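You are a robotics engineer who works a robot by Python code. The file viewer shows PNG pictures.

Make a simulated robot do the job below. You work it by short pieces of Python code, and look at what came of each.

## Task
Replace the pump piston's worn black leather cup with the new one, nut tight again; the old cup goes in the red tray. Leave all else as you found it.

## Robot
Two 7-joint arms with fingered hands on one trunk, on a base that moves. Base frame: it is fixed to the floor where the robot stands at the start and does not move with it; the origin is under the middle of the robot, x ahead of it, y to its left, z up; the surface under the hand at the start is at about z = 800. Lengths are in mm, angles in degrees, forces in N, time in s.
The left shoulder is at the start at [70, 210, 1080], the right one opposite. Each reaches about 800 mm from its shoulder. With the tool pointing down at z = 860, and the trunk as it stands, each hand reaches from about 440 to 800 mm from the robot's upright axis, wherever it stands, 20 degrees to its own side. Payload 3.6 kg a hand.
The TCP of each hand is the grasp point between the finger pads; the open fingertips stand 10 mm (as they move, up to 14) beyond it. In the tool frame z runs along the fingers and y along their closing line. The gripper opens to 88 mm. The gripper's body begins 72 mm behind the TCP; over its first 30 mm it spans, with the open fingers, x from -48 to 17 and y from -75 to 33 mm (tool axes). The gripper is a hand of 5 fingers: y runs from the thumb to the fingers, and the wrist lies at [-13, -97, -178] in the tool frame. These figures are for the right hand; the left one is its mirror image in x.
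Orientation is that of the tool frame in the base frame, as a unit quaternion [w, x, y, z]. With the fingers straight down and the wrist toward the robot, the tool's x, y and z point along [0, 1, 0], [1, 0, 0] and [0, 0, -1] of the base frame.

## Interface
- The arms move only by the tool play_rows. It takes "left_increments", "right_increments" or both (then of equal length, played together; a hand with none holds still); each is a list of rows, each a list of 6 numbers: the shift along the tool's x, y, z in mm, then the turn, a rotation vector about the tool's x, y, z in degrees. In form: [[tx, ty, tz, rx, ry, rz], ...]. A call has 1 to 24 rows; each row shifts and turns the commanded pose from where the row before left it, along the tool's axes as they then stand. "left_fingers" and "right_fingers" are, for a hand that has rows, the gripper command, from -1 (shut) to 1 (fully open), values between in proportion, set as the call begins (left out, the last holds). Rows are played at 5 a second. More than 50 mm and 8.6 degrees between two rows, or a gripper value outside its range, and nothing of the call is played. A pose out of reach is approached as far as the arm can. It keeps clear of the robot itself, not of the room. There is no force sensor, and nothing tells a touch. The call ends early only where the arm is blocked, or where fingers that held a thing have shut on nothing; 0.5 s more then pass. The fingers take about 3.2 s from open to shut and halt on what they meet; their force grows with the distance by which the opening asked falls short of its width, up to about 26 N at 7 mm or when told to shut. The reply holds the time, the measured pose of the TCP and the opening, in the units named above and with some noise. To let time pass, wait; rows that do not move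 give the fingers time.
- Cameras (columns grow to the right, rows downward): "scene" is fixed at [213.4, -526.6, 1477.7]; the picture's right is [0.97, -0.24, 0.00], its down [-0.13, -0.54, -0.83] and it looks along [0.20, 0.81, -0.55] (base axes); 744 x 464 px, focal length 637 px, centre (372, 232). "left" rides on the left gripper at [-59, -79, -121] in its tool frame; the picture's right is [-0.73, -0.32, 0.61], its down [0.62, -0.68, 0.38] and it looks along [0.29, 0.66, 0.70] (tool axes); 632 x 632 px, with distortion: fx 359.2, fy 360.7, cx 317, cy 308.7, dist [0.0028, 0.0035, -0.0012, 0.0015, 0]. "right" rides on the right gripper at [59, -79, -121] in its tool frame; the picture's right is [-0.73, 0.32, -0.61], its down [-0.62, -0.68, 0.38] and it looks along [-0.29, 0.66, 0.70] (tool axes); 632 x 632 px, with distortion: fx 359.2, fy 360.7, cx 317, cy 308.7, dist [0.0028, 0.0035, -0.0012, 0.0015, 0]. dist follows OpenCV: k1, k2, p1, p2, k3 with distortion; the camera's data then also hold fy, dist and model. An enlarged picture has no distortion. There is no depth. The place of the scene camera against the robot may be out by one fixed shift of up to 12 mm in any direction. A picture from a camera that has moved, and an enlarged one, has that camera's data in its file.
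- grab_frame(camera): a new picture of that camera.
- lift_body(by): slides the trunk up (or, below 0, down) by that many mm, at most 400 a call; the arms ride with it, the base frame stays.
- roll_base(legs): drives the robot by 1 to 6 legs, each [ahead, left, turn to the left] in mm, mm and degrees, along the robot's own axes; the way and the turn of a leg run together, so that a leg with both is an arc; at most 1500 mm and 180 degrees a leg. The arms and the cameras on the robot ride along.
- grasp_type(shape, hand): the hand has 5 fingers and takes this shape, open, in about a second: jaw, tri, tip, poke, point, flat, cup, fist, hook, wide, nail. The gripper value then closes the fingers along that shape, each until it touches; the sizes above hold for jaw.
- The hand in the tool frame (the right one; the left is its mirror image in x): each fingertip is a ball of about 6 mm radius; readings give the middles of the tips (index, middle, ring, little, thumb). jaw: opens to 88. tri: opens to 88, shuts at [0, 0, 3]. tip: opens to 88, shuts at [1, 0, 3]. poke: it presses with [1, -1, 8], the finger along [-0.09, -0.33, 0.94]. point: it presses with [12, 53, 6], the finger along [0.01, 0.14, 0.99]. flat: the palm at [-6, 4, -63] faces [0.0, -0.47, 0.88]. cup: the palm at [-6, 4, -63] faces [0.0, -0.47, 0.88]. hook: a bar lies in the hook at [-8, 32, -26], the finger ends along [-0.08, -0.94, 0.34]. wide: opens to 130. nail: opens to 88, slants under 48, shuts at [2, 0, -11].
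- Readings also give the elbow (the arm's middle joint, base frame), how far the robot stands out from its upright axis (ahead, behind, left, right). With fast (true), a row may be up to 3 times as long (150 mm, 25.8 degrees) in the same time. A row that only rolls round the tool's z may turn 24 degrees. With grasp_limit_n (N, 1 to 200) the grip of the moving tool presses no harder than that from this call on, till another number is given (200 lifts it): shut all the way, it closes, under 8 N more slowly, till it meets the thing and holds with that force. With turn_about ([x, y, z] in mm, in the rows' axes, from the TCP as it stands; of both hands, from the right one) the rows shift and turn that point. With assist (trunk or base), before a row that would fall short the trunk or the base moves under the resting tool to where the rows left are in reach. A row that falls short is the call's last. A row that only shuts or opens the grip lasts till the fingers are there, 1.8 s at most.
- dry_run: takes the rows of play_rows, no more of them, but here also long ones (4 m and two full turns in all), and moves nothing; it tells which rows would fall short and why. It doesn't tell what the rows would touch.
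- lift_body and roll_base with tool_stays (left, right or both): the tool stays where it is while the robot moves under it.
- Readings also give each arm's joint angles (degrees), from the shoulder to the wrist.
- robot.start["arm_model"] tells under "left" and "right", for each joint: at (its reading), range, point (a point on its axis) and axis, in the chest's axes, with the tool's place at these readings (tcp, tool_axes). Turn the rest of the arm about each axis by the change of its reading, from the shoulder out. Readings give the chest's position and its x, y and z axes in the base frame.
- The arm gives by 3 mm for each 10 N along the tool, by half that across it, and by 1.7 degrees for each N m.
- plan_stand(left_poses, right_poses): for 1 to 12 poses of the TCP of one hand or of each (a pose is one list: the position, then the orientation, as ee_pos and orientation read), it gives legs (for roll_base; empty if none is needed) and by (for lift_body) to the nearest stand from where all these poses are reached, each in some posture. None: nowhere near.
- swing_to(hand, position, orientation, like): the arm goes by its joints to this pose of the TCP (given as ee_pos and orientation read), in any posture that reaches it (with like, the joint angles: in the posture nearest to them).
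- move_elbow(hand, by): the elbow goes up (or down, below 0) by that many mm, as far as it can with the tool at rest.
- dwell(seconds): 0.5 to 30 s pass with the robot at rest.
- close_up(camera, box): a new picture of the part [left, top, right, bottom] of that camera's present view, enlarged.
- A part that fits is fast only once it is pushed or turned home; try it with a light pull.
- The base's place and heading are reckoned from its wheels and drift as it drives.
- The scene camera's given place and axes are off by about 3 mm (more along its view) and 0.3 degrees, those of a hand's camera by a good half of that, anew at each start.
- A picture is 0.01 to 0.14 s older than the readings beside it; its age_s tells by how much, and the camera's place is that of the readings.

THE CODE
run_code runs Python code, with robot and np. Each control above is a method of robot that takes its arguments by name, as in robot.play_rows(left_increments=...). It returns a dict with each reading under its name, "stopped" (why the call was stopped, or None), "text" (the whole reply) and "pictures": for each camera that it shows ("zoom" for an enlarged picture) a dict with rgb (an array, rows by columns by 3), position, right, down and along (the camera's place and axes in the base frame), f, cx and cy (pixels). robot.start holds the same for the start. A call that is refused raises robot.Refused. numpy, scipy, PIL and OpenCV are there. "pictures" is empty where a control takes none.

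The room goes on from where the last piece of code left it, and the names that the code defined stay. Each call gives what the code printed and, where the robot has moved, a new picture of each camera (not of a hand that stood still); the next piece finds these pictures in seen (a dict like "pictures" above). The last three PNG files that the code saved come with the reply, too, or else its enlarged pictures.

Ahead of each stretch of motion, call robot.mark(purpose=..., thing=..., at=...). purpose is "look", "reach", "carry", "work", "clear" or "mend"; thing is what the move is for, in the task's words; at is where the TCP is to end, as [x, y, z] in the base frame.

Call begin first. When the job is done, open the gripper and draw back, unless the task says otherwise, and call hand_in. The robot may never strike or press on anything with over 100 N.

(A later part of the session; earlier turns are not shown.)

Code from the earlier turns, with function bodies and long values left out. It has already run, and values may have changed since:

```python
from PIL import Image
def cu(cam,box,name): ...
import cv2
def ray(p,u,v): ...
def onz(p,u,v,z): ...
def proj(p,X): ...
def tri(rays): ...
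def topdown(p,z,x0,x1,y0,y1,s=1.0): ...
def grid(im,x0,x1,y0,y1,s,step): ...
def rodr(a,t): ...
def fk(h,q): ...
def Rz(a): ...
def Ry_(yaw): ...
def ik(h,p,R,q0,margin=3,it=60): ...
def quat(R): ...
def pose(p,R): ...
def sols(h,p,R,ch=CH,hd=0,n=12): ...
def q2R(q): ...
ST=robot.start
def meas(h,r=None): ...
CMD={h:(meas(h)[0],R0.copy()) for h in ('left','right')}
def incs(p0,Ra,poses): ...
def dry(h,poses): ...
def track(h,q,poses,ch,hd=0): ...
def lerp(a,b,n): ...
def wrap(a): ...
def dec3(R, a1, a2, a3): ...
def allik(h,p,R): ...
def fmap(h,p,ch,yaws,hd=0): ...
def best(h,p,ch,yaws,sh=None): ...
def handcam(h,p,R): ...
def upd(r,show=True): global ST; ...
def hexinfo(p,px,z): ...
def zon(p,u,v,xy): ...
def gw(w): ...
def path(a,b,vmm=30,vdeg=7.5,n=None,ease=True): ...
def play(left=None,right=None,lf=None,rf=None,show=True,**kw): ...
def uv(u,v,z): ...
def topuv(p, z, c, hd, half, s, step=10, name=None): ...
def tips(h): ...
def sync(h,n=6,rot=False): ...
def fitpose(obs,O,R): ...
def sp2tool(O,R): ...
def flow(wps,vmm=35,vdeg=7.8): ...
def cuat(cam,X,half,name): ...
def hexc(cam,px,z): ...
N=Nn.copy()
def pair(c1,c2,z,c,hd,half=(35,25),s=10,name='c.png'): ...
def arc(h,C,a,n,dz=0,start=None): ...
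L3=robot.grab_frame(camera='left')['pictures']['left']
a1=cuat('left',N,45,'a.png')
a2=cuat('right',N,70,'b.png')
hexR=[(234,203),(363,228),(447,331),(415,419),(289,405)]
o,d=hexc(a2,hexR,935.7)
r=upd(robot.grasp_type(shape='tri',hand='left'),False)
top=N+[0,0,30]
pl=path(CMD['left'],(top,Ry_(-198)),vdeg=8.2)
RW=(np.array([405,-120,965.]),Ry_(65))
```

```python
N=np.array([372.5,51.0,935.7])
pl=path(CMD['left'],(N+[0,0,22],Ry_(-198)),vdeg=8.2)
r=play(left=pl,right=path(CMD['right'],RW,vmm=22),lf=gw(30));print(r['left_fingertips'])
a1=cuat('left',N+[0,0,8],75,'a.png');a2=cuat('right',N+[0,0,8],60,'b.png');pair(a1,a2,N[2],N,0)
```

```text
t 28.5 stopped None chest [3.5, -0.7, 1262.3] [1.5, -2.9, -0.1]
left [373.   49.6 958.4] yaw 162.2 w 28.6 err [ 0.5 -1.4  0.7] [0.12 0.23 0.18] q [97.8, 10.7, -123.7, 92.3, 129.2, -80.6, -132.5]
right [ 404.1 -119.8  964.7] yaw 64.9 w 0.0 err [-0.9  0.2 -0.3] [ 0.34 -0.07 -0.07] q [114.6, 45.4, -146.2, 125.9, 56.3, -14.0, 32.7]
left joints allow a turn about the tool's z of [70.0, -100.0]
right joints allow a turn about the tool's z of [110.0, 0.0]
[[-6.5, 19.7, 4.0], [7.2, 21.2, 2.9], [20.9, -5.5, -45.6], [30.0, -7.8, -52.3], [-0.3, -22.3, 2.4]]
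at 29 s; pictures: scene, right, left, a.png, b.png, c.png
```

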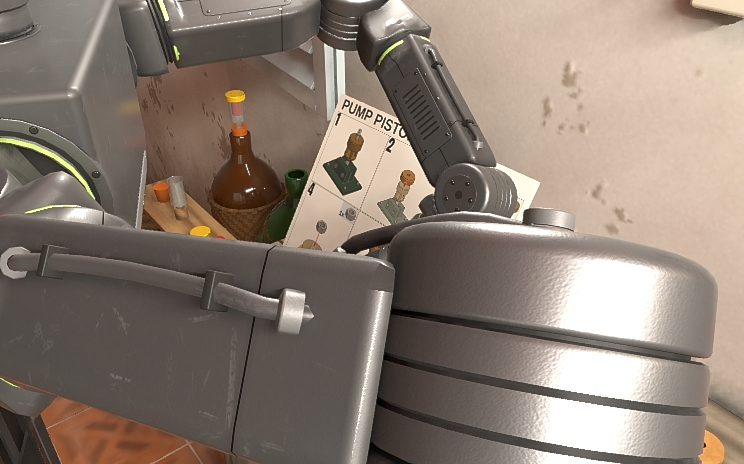

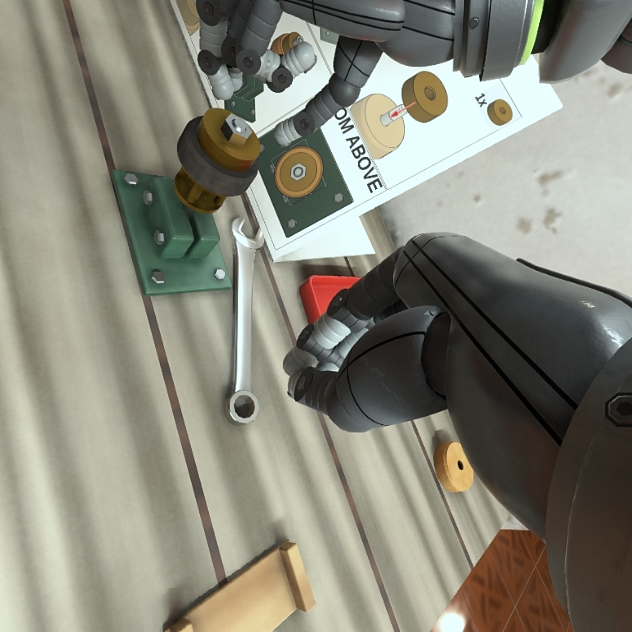

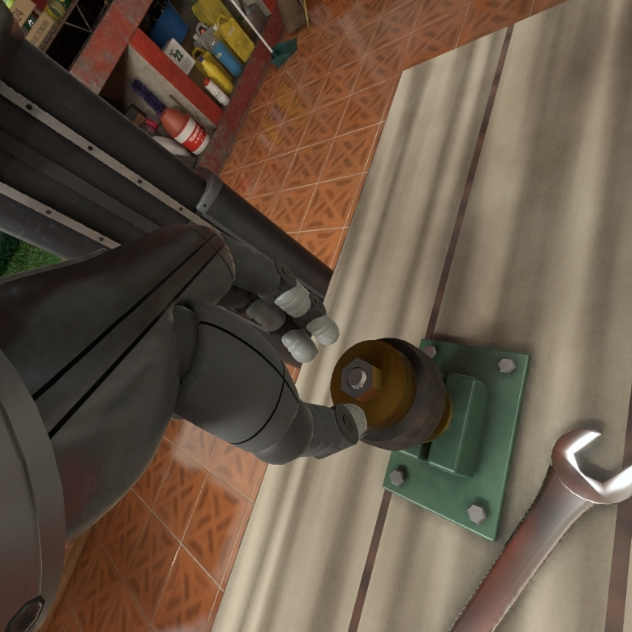

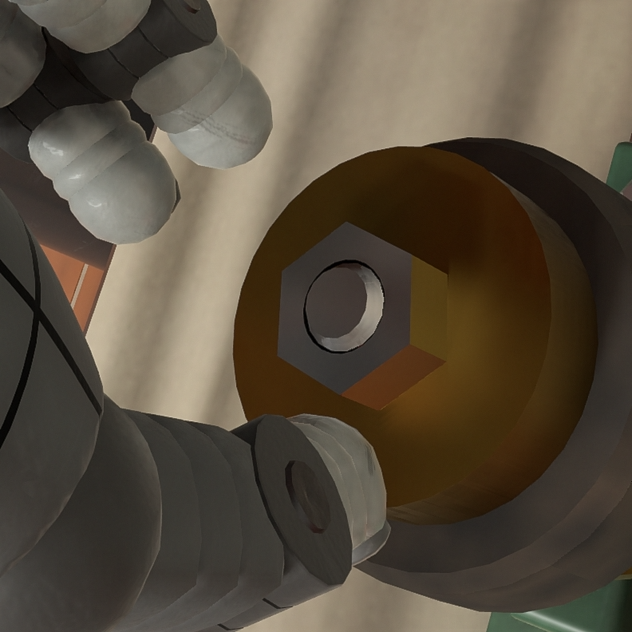

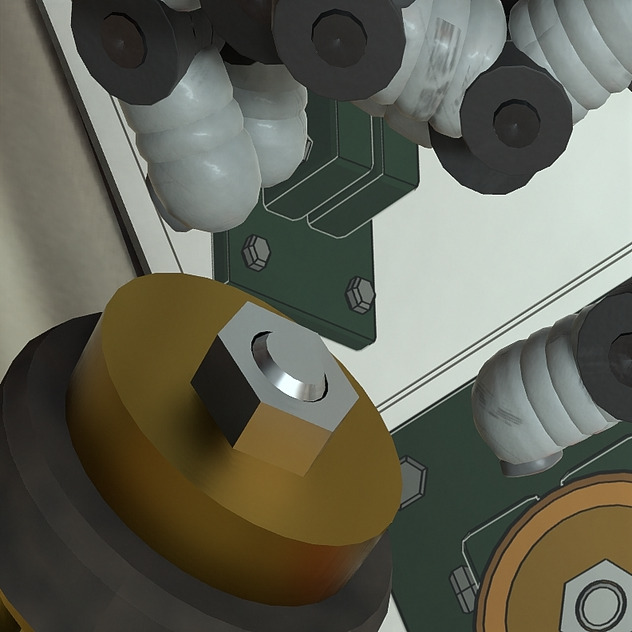

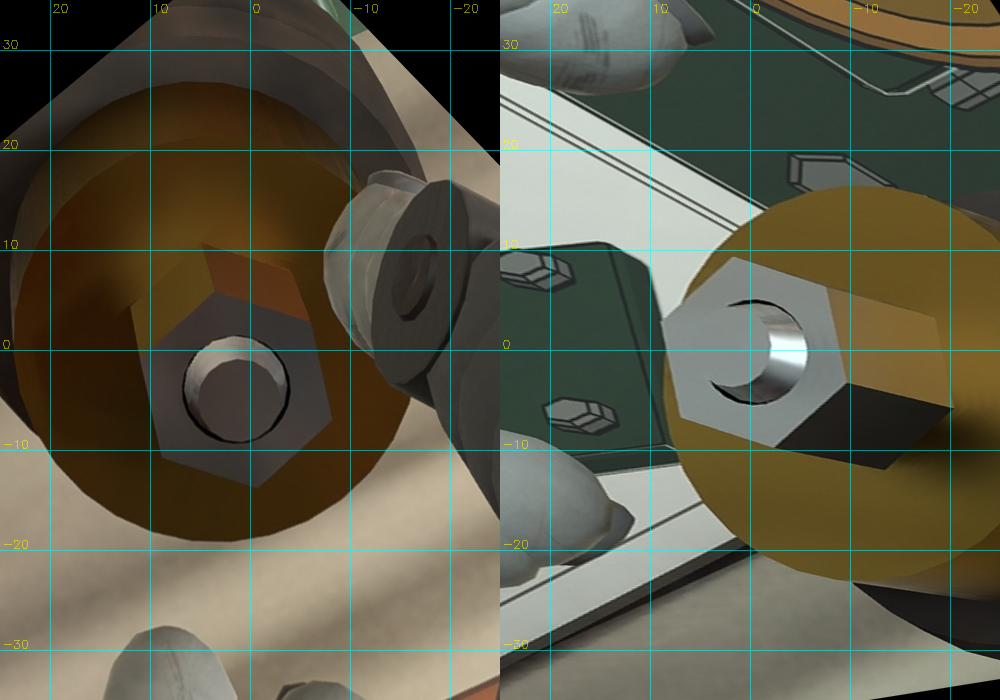

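```python
def overlay(cam,pts,rad,name,col=(0,255,0)):
    im=cam['rgb'].copy()
    for X in pts:
        u,v=proj(cam,X)[0];d=(X-cam['position'])@cam['along']
        cv2.circle(im,(int(u),int(v)),int(rad*cam['f']/d),col,1);cv2.circle(im,(int(u),int(v)),2,col,-1)
    Image.fromarray(im).save(name)
T=tips('left')[[0,1,4]];print(T)
overlay(a1,T,6,'a.png');overlay(a2,T,6,'b.png')
hexL=[(347,221),(412,257),(409,345),(342,394),(278,357)];hexR=[(248,299),(309,324),(359,398),(331,431),(262,402)]
print(tri([hexc(a1,hexL,936),hexc(a2,hexR,936)]))
```

```text
[[356.22  61.82 954.49]
 [350.6   49.24 955.59]
 [394.31  43.07 955.9 ]]
ang [12.63 11.45 11.5  13.1  12.65] AF 17.27714251767479
ang [ 9.91 18.05  9.   11.43 15.13] AF 17.14159855901308
(array([370.86,  51.93, 936.21]), [1.5948545053331638, 1.5948545053331478])
at 29 s; pictures: a.png, b.png
```

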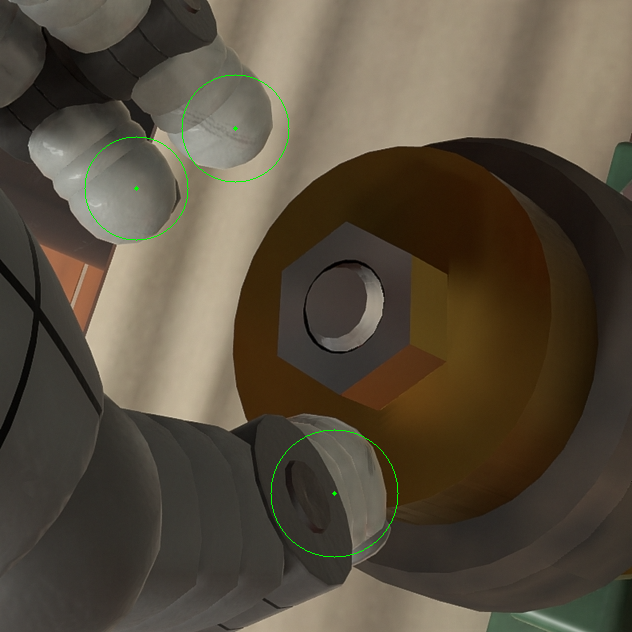

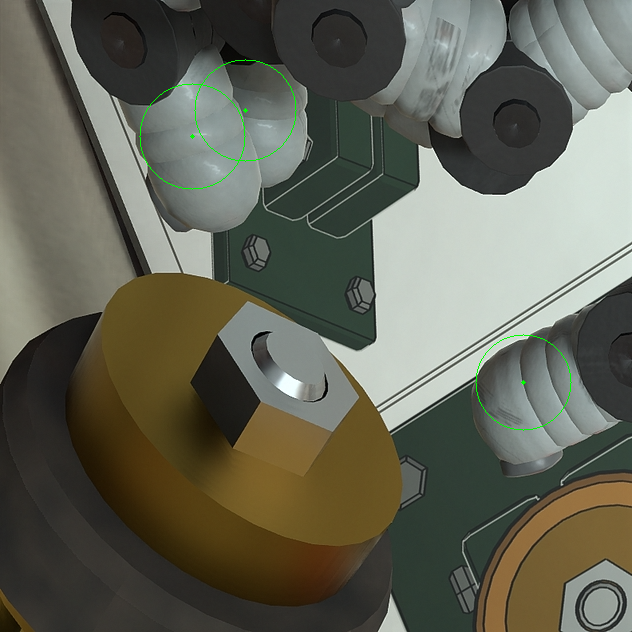

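```python
cl=proj(a1,sum(np.array([1,100])[:,None]*np.array(hexc(a1,hexL,936))))[0]
cr=np.array([289.5,366.5])
tl=np.array([(222,118),(122,190),(324,478)]);tr=np.array([(259,137),(205,177),(520,412)])
dl=(tl-proj(a1,T)).mean(0);dr=(tr-proj(a2,T)).mean(0);print(dl,dr)
print(tri([ray(a1,*(cl-dl)),ray(a2,*(cr-dr))]))
for i in range(3): X,e=tri([ray(a1,*tl[i]),ray(a2,*tr[i])]);print(X-T[i],e)
```

```text
ang [12.63 11.45 11.5  13.1  12.65] AF 17.27714251767479
[-12.8   -8.48] [ 7.84 32.27]
(array([370.81,  53.26, 936.72]), [0.7092372313738458, 0.7092372313738828])
[ 0.67 -0.88  0.57] [2.2885130410759342, 2.2885130410759786]
[ 0.93 -2.08 -0.23] [2.3147538373053833, 2.3147538373053713]
[-0.65 -1.08 -1.58] [2.1576782419086618, 2.1576782419086475]
at 29 s; pictures: none, as the robot has not moved
```

```python
NL=np.array([370.8,53.3,936.7])
CMD['left']=(meas('left')[0],CMD['left'][1])
r=play(left=path(CMD['left'],(NL+[0,0,1.8],Ry_(-198)),vmm=8),lf=gw(25));print(r['left_fingertips'])
a1=cuat('left',N+[0,0,3],75,'a.png');a2=cuat('right',N+[0,0,3],55,'b.png')
```

```text
t 30.2 stopped None chest [3.5, -0.8, 1262.3] [1.5, -2.9, -0.1]
left [371.1  53.9 936.5] yaw 162.2 w 27.5 err [ 0.3  0.6 -2. ] [0.12 0.23 0.18] q [95.3, 10.8, -124.5, 91.7, 127.1, -79.2, -132.7]
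right [ 404.  -119.7  964.6] yaw 64.9 w 0.0 err [-1.   0.3 -0.4] [ 0.34 -0.07 -0.07] q [114.6, 45.4, -146.2, 125.9, 56.3, -14.0, 32.7]
left joints allow a turn about the tool's z of [70.0, -100.0]
[[-6.5, 18.6, 3.1], [7.2, 18.0, 2.9], [21.1, -4.8, -46.9], [30.0, -7.8, -52.3], [0.4, -18.6, 2.4]]
at 30 s; pictures: scene, left, a.png, b.png
```

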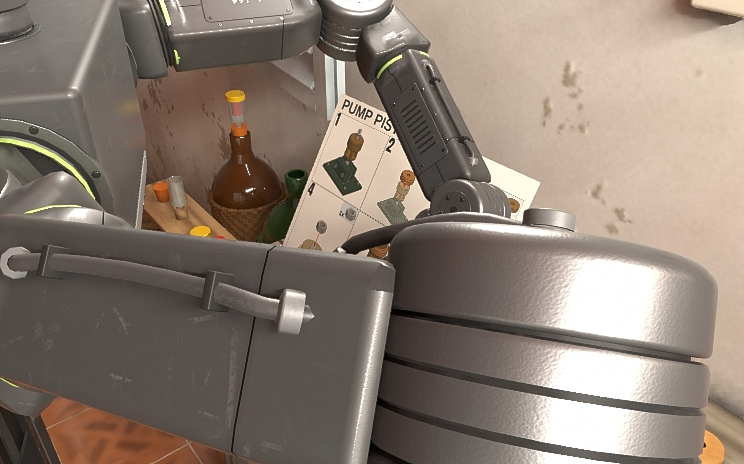

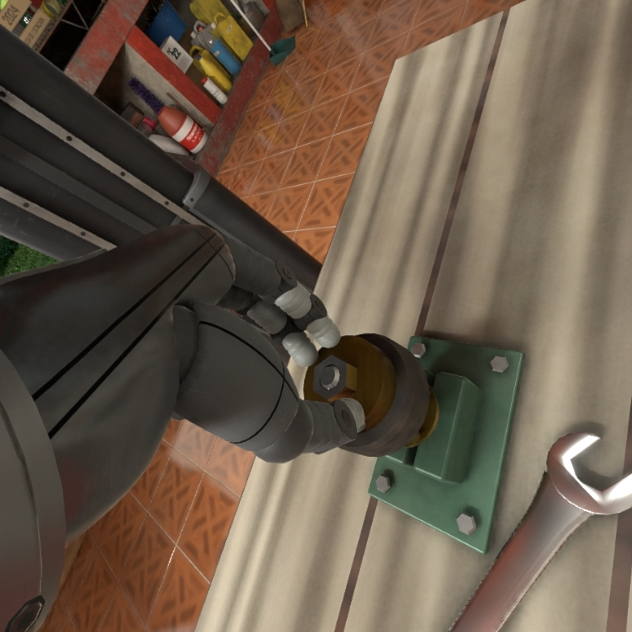

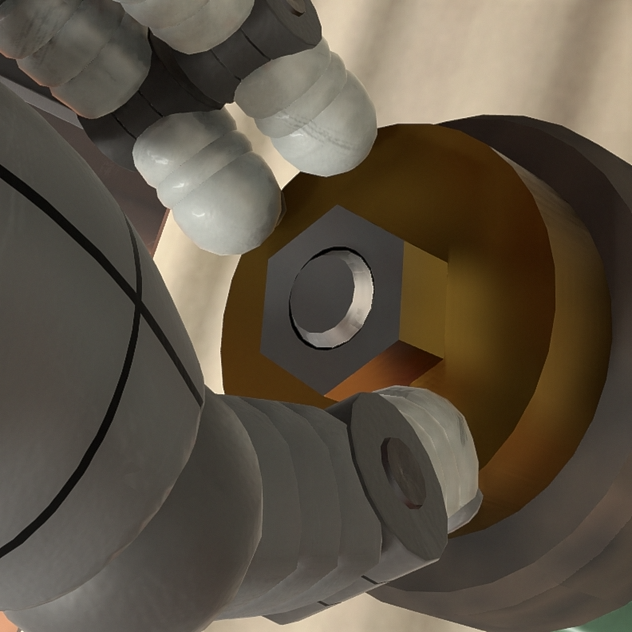

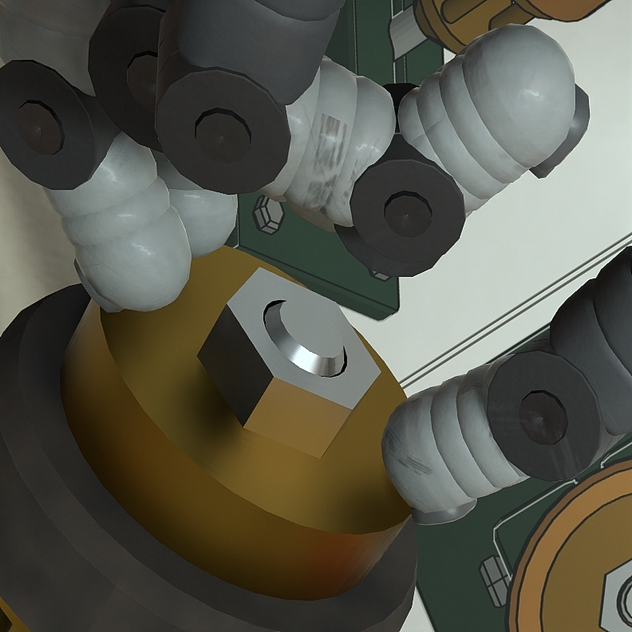

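```python
Xn,e=tri([ray(a1,331,298),ray(a2,305,339)]);print(Xn,e)
for a,b in (((325,125),(182,205)),((227,200),(133,255)),((415,452),(437,455))):
    X,e=tri([ray(a1,*a),ray(a2,*b)]);print(CMD['left'][1].T@(X-Xn),e)
```

```text
[371.61  52.   935.66] [1.3076890909659773, 1.3076890909659973]
[-6.92 18.91  1.44] [1.4302796788697294, 1.4302796788697205]
[ 7.46 18.85  0.91] [1.591969777366643, 1.5919697773667993]
[ -1.12 -18.63   1.13] [1.4954529438076996, 1.4954529438078066]
at 30 s; pictures: none, as the robot has not moved
```

```python
robot.mark(purpose='work',thing='nut',at=CMD['left'][0].tolist())
r=play(left=[CMD['left']],lf=-1,grasp_limit_n=15);print(r['left_fingertips'])
a1=cuat('left',N+[0,0,3],75,'c.png')
LY=-198.
def turnL(a,n,dz=0,**kw):
    global LY
    p=CMD['left'][0].copy();w=np.ones(n)
    if n>3:w[0]=w[-1]=0.55
    s=np.cumsum(w)/w.sum()
    pp=[(p+[0,0,dz*t],Ry_(LY+a*t)) for t in s];LY+=a
    return play(left=pp,**kw)
r=turnL(60,6,0.2);print(r['left_fingertips'])
a1=cuat('left',N+[0,0,3],75,'a.png');a2=cuat('right',N+[0,0,3],55,'b.png')
```

```text
t 31.9 stopped None chest [3.7, -0.7, 1262.3] [1.5, -2.9, -0.1]
left [371.2  54.2 937.8] yaw 162.0 w 14.0 err [ 0.4  0.9 -0.7] [0.12 0.23 0.02] q [95.3, 10.8, -124.6, 91.7, 127.1, -79.2, -132.8]
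right [ 404.1 -119.6  964.7] yaw 65.0 w 0.0 err [-0.9  0.4 -0.3] [ 0.34 -0.07  0.04] q [114.6, 45.4, -146.1, 125.9, 56.3, -14.1, 32.7]
left joints allow a turn about the tool's z of [70.0, -100.0]
[[-7.5, 9.8, 3.5], [7.8, 11.4, 3.1], [21.2, -5.9, -51.2], [29.5, -7.3, -55.5], [0.1, -12.4, 2.4]]
t 33.8 stopped None chest [3.0, -0.3, 1262.0] [1.5, -2.9, -0.1]
left [370.4  53.5 936.8] yaw -137.8 w 12.7 err [-0.4  0.2 -1.9] [0.09 0.21 0.2 ] q [93.7, 29.6, -122.5, 102.9, 130.4, -51.2, -90.6]
right [ 403.7 -119.3  964.8] yaw 65.0 w 0.0 err [-1.3  0.7 -0.2] [ 0.34 -0.07  0.04] q [114.7, 45.4, -146.2, 125.9, 56.4, -14.0, 32.6]
left joints allow a turn about the tool's z of [130.0, -40.0]
[[-7.8, 9.6, 2.4], [7.6, 10.5, 3.3], [20.6, -3.3, -54.9], [31.4, -3.7, -58.5], [-1.5, -12.0, 2.7]]
at 34 s; pictures: scene, left, c.png, a.png, b.png
```

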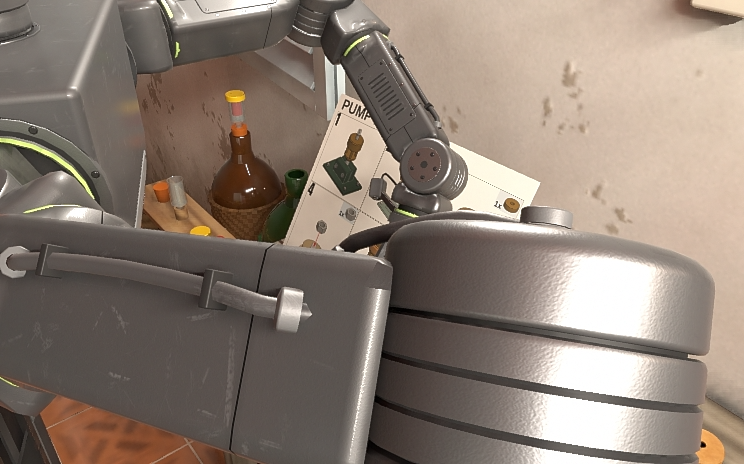

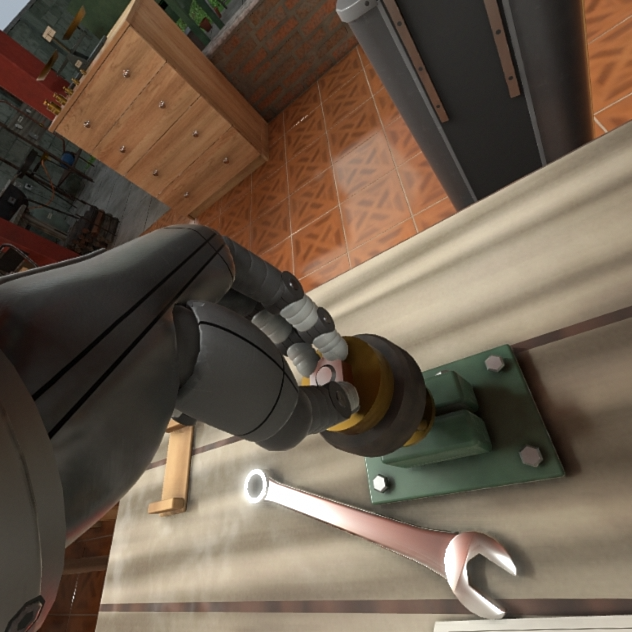

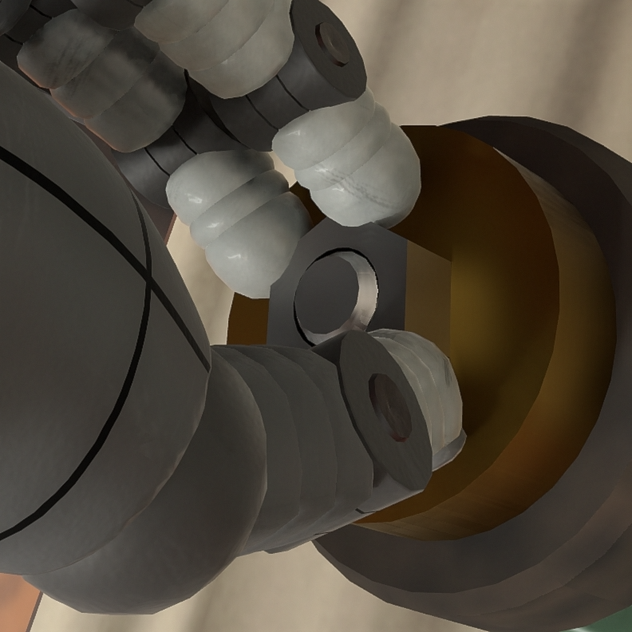

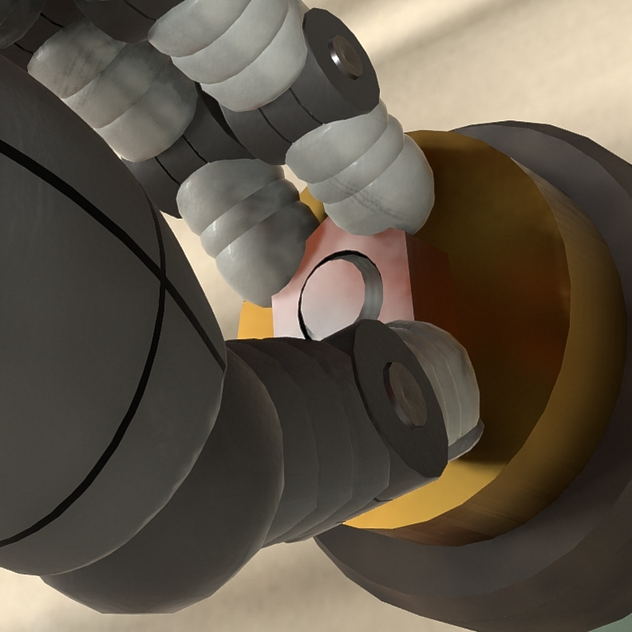

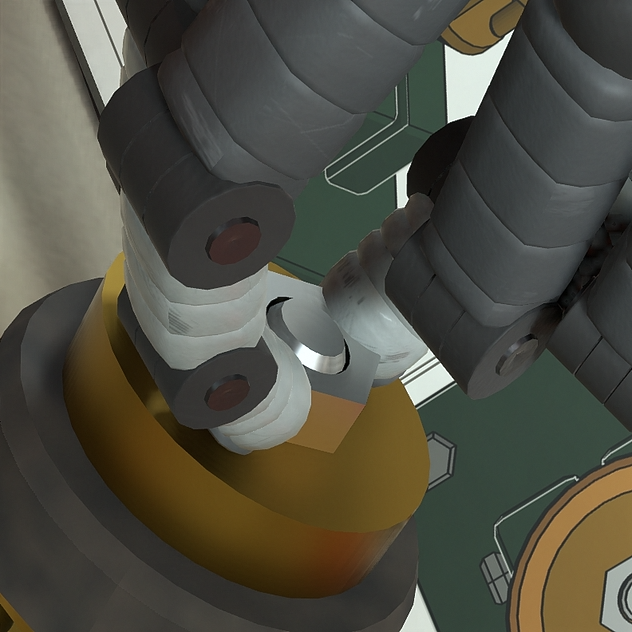

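```python
r=turnL(120,8,0.5,grasp_limit_n=10);print(r['left_fingertips'])
a1=cuat('left',N+[0,0,3],75,'c.png')
r=play(left=[CMD['left']],lf=gw(25),show=False)
r=turnL(-180,10,0)
a1=cuat('left',N+[0,0,3],75,'a.png');a2=cuat('right',N+[0,0,3],55,'b.png')
```

```text
t 36.3 stopped None chest [3.1, -2.7, 1263.2] [1.4, -2.9, -0.1]
left [370.3  52.8 937.4] yaw -17.7 w 13.8 err [-0.5 -0.5 -1.8] [-0.11  0.35  0.34] q [71.5, 38.8, -106.7, 135.5, 22.0, -79.2, 90.1]
right [ 403.9 -120.3  964.3] yaw 65.0 w 0.0 err [-1.1 -0.3 -0.7] [ 0.34 -0.07  0.04] q [114.5, 45.3, -146.2, 125.7, 56.4, -13.9, 32.5]
left joints allow a turn about the tool's z of [60.0, 0.0]
[[-8.1, 10.0, 3.8], [6.4, 12.2, 3.0], [20.6, -3.3, -54.9], [31.4, -3.7, -58.5], [-1.5, -12.0, 2.7]]
t 41.1 stopped None chest [2.8, -0.7, 1263.6] [1.5, -2.9, -0.1]
left [371.2  54.5 938.5] yaw 162.0 w 27.0 err [ 0.4  1.2 -0.7] [-0.04  0.25  0.02] q [95.3, 11.1, -124.3, 92.0, 126.9, -79.2, -132.7]
right [ 404.1 -119.8  964.3] yaw 65.0 w 0.0 err [-0.9  0.2 -0.7] [ 0.34 -0.07  0.04] q [114.6, 45.4, -146.2, 125.9, 56.4, -14.0, 32.5]
left joints allow a turn about the tool's z of [70.0, -100.0]
at 41 s; pictures: scene, left, c.png, a.png, b.png
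```

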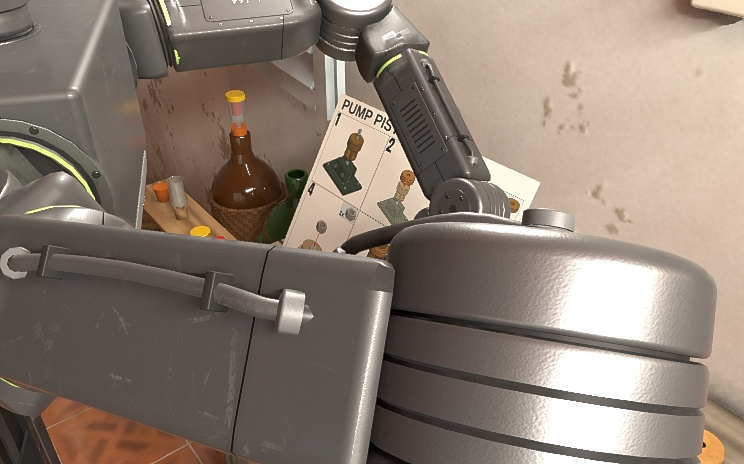

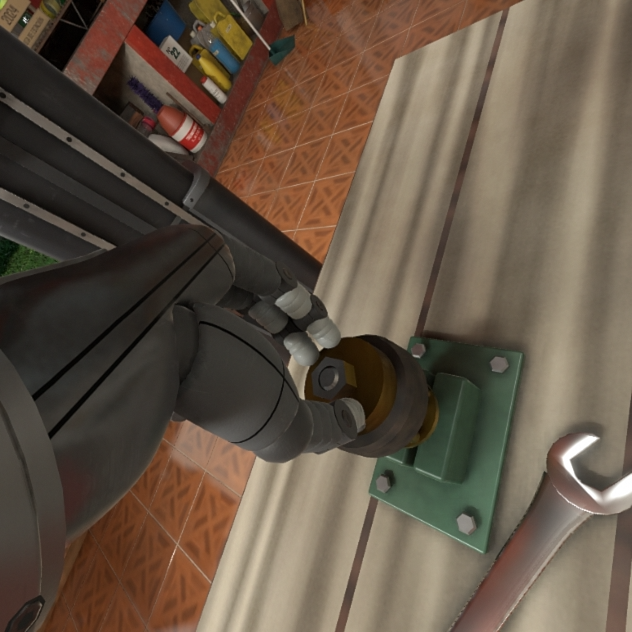

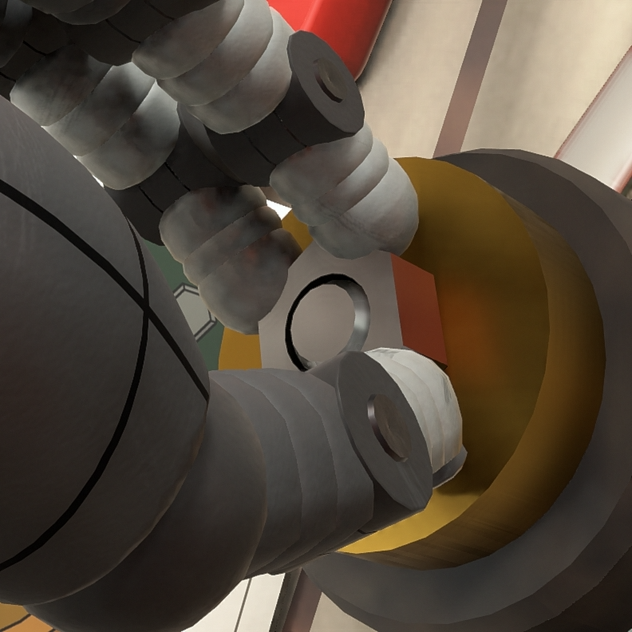

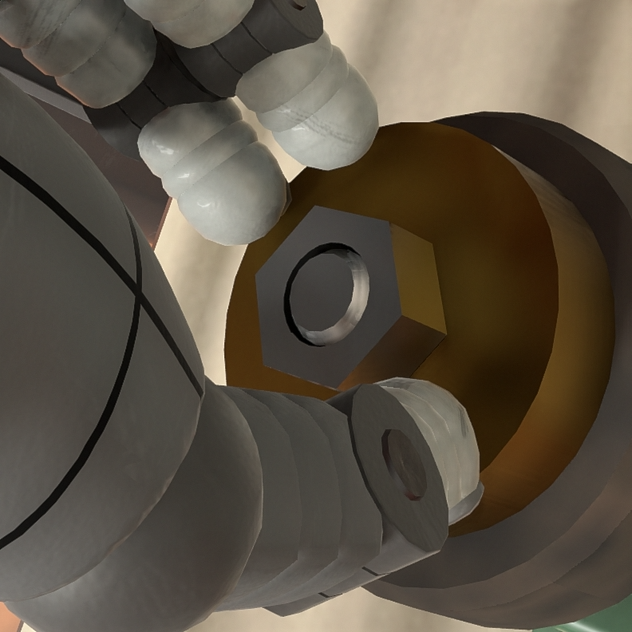

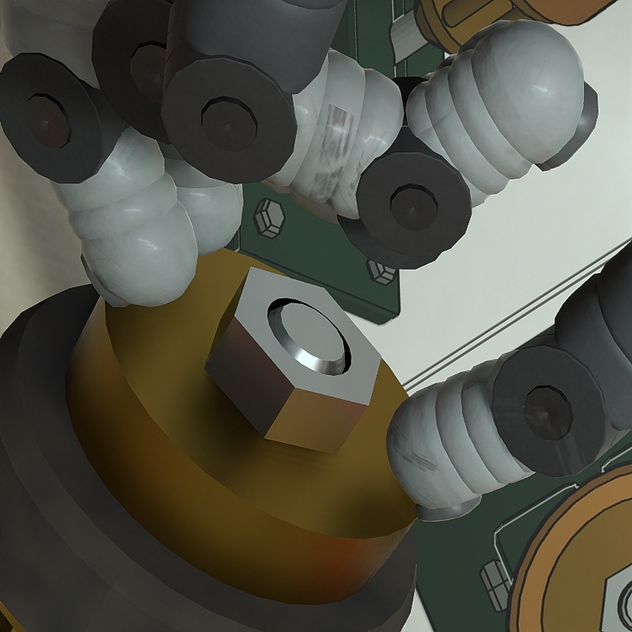

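```python
hexc(a1,[(314,205),(388,222),(402,316),(339,389),(264,366)],937.5)
NST=1
def stroke(a=180,dz=0.75,back=0.0,lim=10):
    global NST
    play(left=[CMD['left']],lf=-1,grasp_limit_n=lim,show=False);w0=ST['left_width']
    turnL(a,10,dz,show=False);w1=ST['left_width'];e=meas('left')[0]-CMD['left'][0]
    play(left=[CMD['left']],lf=gw(25),show=False)
    turnL(-a,9,back,show=False);NST+=np.sign(a)
    print(NST,'w',w0,w1,'err',e,'t',ST['t'],'z',CMD['left'][0][2])
for i in range(3): stroke(back=-0.75)
a1=cuat('left',N+[0,0,3],75,'a.png');a2=cuat('right',N+[0,0,3],55,'b.png')
```

```text
ang [25.87 25.3  24.37 26.35 25.42] AF 17.210025193375603
2 w 11.7 10.5 err [-1.4  -1.   -1.45] t 51.2 z 939.2
3 w 20.5 12.9 err [-0.7  -0.4  -1.85] t 60.2 z 939.2
4 w 9.6 9.2 err [-1.2  -0.9  -2.25] t 70.0 z 939.2
at 70 s; pictures: scene, a.png, b.png
```

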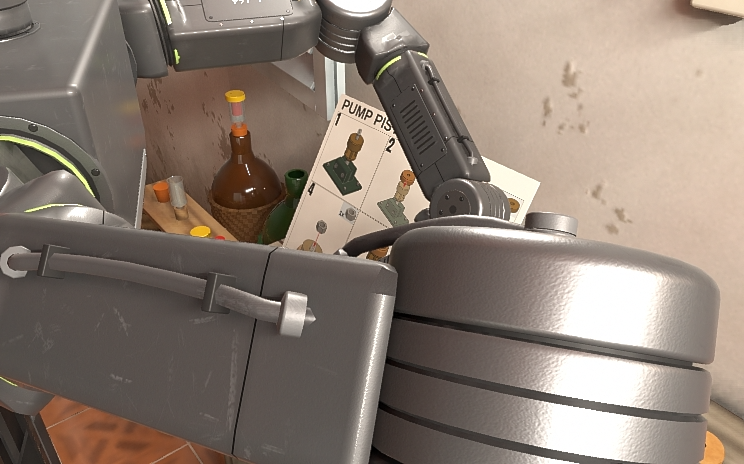

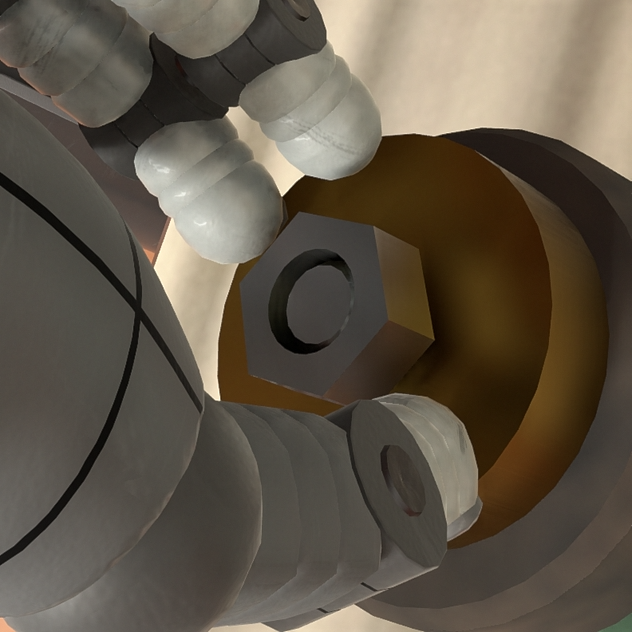

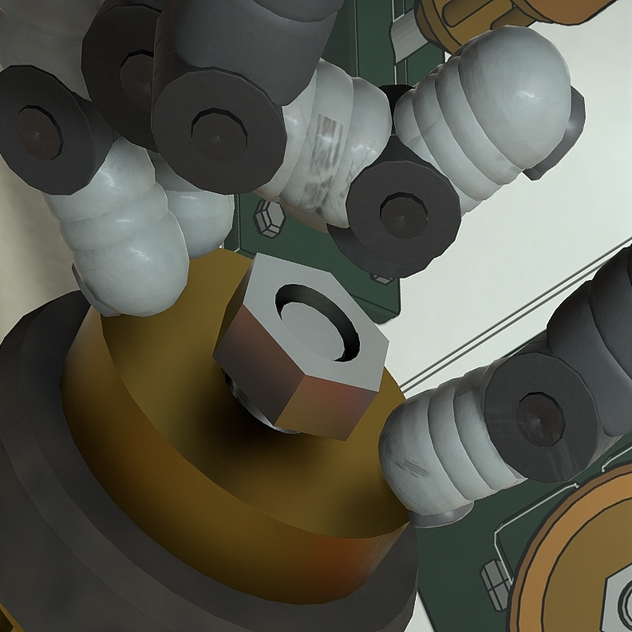

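```python
upd(ST);print(zon(a2,317,323,[372.3,50.6]))
def stroke(a=180,dz=0.75,back=0.0,lim=10,pic=None):
    global NST
    play(left=[CMD['left']],lf=-1,grasp_limit_n=lim,show=False);w0=ST['left_width']
    if w0>17: play(left=[CMD['left']]*2,show=False)
    turnL(a,10,dz,show=False);w1=ST['left_width'];e=meas('left')[0]-CMD['left'][0];ft=np.array(ST['left_fingertips'])[[0,1,4]].tolist()
    if pic: cuat('left',N+[0,0,6],75,pic)
    play(left=[CMD['left']],lf=gw(25),show=False)
    turnL(-a,9,back,show=False);NST+=np.sign(a)
    print(NST,'w',w0,w1,'err',e,meas('left')[0]-CMD['left'][0],'t',ST['t'],'z',CMD['left'][0][2],ft)
for i in range(3): stroke(back=0.25,pic='c.png')
a1=cuat('left',N+[0,0,6],75,'a.png');a2=cuat('right',N+[0,0,3],55,'b.png')
```

```text
t 70.0 stopped None chest [3.4, -0.3, 1264.9] [1.5, -2.9, -0.1]
left [369.3  53.2 935.4] yaw 162.4 w 26.4 err [-1.5 -0.1 -3.8] [-0.2   0.28  0.43] q [94.3, 11.4, -123.6, 91.7, 126.2, -79.5, -132.2]
right [ 403.5 -121.5  964.3] yaw 65.0 w 0.0 err [-1.5 -1.5 -0.7] [ 0.34 -0.07  0.04] q [114.0, 45.6, -145.8, 125.7, 56.2, -14.2, 32.3]
left joints allow a turn about the tool's z of [70.0, -100.0]
(np.float64(938.4015655770371), 0.05361280183673719)
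5 w 15.3 16.2 err [-1.3  -0.3  -2.65] [ 0.   1.  -2.4] t 79.7 z 940.2 [[-6.5, 12.1, 1.8], [7.1, 12.1, 2.7], [-1.1, -12.0, 2.4]]
6 w 12.9 11.1 err [-1.1  -2.   -1.55] [ 0.4  0.9 -2.1] t 90.2 z 941.2 [[-6.3, 9.5, 2.4], [7.2, 11.7, 2.6], [-1.7, -12.6, 2.2]]
7 w 9.5 9.1 err [-0.1  -1.2  -2.15] [-1.   0.9 -3.1] t 100.1 z 942.2 [[-8.0, 7.8, 3.9], [6.5, 11.3, 4.2], [-1.0, -12.3, 1.6]]
at 100 s; pictures: scene, c.png, a.png, b.png
```

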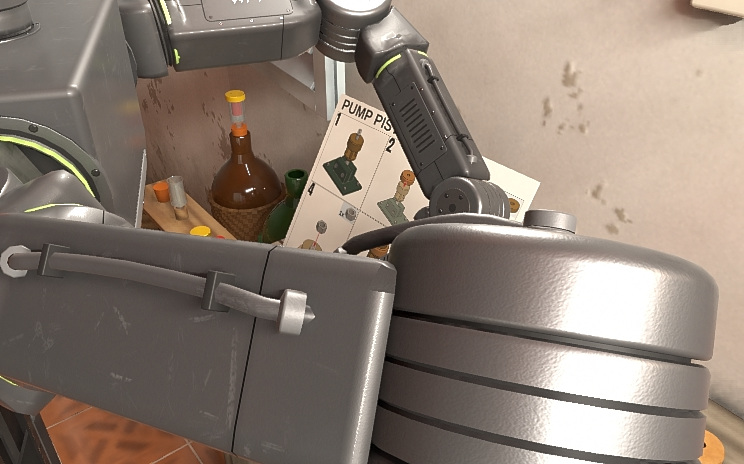

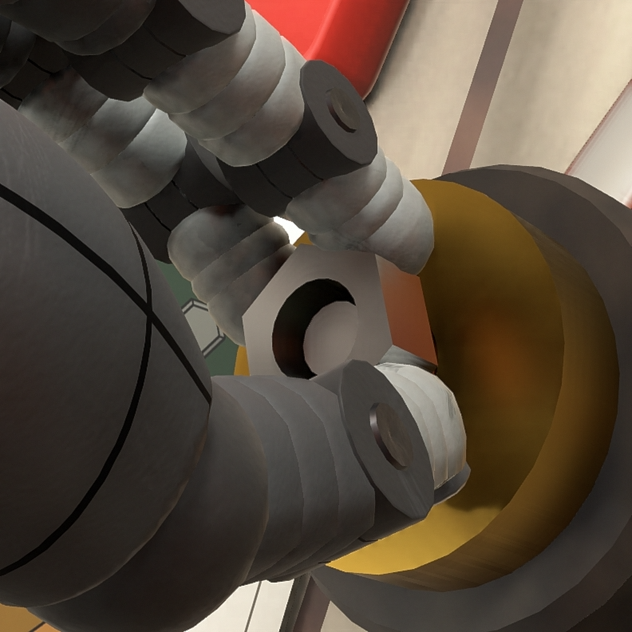

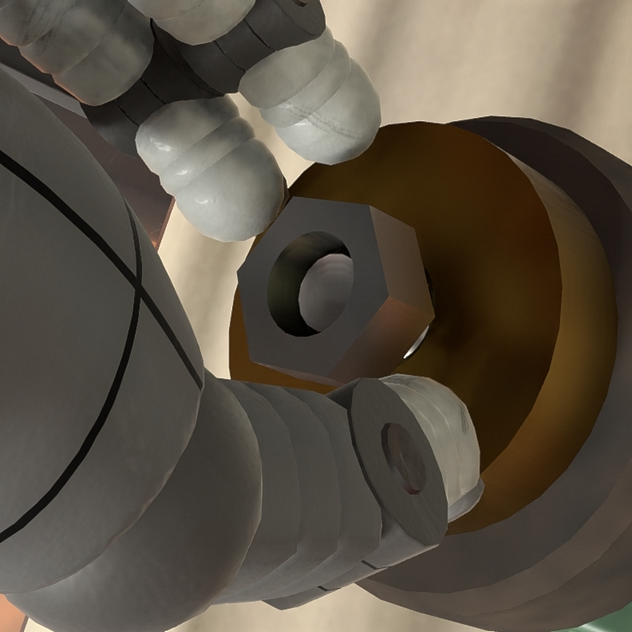

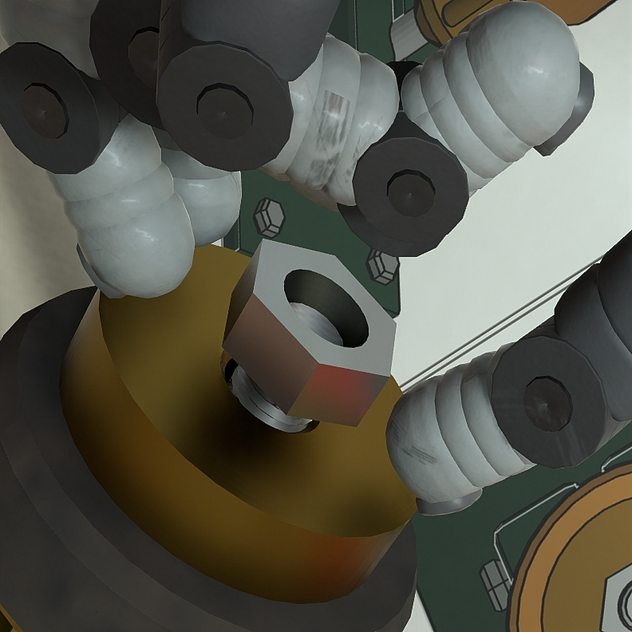

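```python
Xn,e=tri([ray(a1,311,284),ray(a2,326,307)]);print(Xn,e,zon(a2,326,307,[372.3,50.6]))
for a,b in (((327,112),(186,193)),((230,186),(136,243)),((417,440),(441,445))):
    X,e=tri([ray(a1,*a),ray(a2,*b)]);print(CMD['left'][1].T@(X-Xn),e)
upd(ST);
```

```text
[371.04  52.05 941.26] [1.8811157410644541, 1.8811157410645516] (np.float64(940.7470641749833), 0.003005086762036339)
[-7.34 19.35  5.05] [2.180699936646092, 2.180699936646132]
[ 6.92 19.4   4.69] [2.37691070697045, 2.3769107069704316]
[ -1.4 -18.    4.9] [2.2031389017873586, 2.2031389017874754]
t 100.1 stopped None chest [4.3, -0.9, 1264.6] [1.5, -2.9, -0.1]
left [369.8  54.2 939.1] yaw 162.2 w 25.6 err [-1.   0.9 -3.1] [0.05 0.32 0.18] q [94.5, 11.5, -123.3, 91.9, 126.1, -80.0, -132.0]
right [ 404.4 -121.   964.4] yaw 65.0 w 0.0 err [-0.6 -1.  -0.6] [ 0.34 -0.07  0.04] q [114.2, 45.5, -145.9, 125.8, 56.2, -14.1, 32.5]
left joints allow a turn about the tool's z of [70.0, -100.0]
at 100 s; pictures: none, as the robot has not moved
```

```python
def up_(h,dz): return (CMD[h][0]+[0,0,dz],CMD[h][1])
play(left=[up_('left',1.2)]*5,lf=-1,grasp_limit_n=10,show=False);print(ST['left_width'])
r=turnL(180,10,0.75+1.3);NST+=1;print(r['left_fingertips'])
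a1=cuat('left',N+[0,0,6],75,'a.png');a2=cuat('right',N+[0,0,3],55,'b.png')
```

```text
10.1
t 105.2 stopped None chest [3.1, -2.8, 1262.8] [1.5, -2.9, -0.1]
left [371.2  51.9 943.2] yaw -17.7 w 10.6 err [ 0.4  -1.4  -2.25] [-0.32  0.05  0.34] q [75.2, 38.1, -109.7, 136.2, 22.6, -78.5, 93.0]
right [ 403.5 -120.5  964.6] yaw 65.0 w 0.0 err [-1.5 -0.5 -0.4] [ 0.34 -0.07  0.04] q [114.6, 45.4, -146.1, 125.8, 56.5, -14.0, 32.4]
left joints allow a turn about the tool's z of [60.0, 0.0]
[[-7.6, 9.0, 3.8], [7.7, 10.7, 2.7], [20.4, -4.2, -54.8], [31.1, -4.1, -58.3], [0.2, -13.3, 2.8]]
at 105 s; pictures: scene, left, a.png, b.png
```

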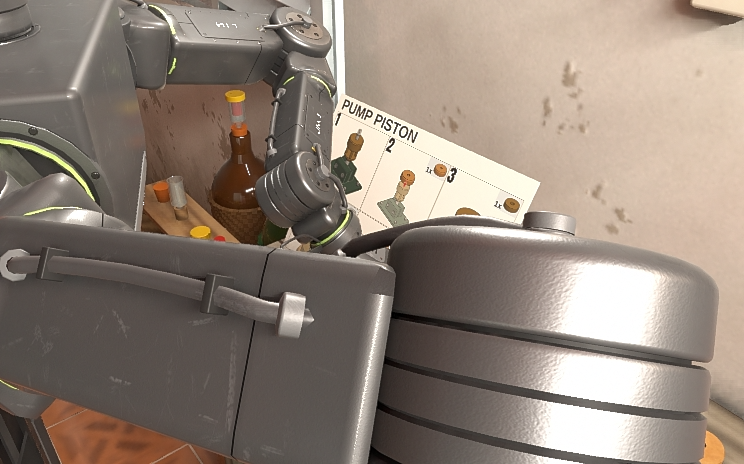

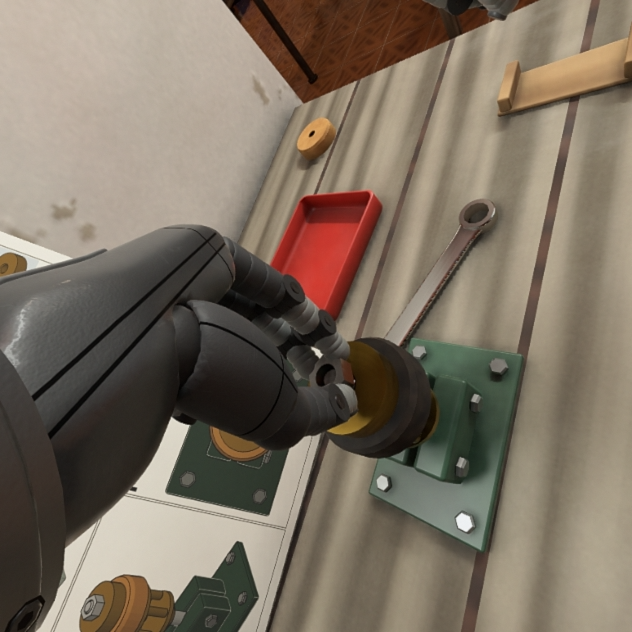

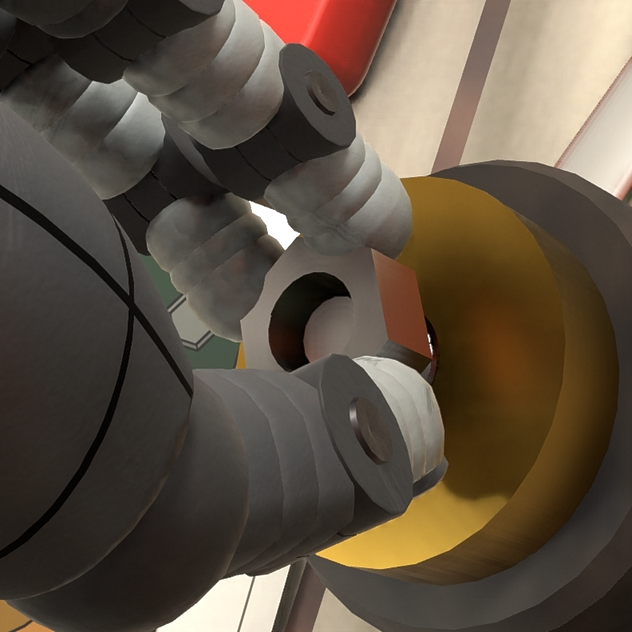

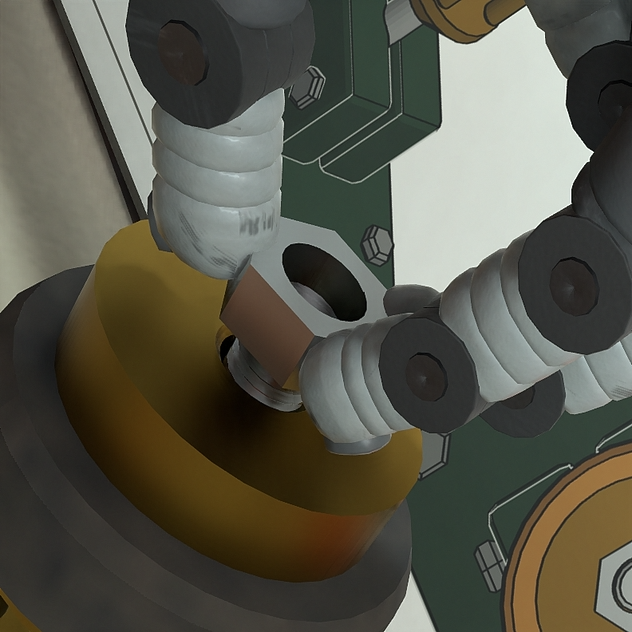

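```python
RB=[183,66,293,176]
ref=cu('right',RB,'c.png')
def nextstroke(back=-1.4,pull=1.3):
    global NST,a1,a2
    play(left=[CMD['left']],lf=gw(25),show=False)
    turnL(-180,9,back,show=False)
    play(left=[CMD['left']],lf=-1,grasp_limit_n=10,show=False)
    if ST['left_width']>17: play(left=[CMD['left']]*2,show=False)
    r=turnL(180,10,0.75+pull);NST+=1;print(NST,r['left_fingertips'])
    a1=cu('left',[255,300,405,450],'a.png');a2=cu('right',RB,'b.png')
nextstroke()
```

```text
t 115.0 stopped None chest [3.4, -1.5, 1261.9] [1.5, -2.9, -0.1]
left [369.9  52.7 943.2] yaw -17.7 w 12.1 err [-0.9 -0.6 -2.9] [-0.25 -0.04  0.34] q [73.4, 38.9, -107.5, 136.5, 22.7, -79.2, 91.1]
right [ 404.  -122.6  964.6] yaw 64.9 w 0.0 err [-1.  -2.6 -0.4] [ 0.34 -0.07 -0.07] q [114.9, 45.2, -146.5, 125.8, 56.5, -13.7, 32.7]
left joints allow a turn about the tool's z of [60.0, 0.0]
9 [[-6.9, 10.7, 4.1], [6.8, 11.9, 2.9], [21.1, -2.3, -55.6], [31.4, -5.1, -59.2], [-1.4, -12.0, 2.5]]
at 115 s; pictures: scene, c.png, a.png, b.png
```

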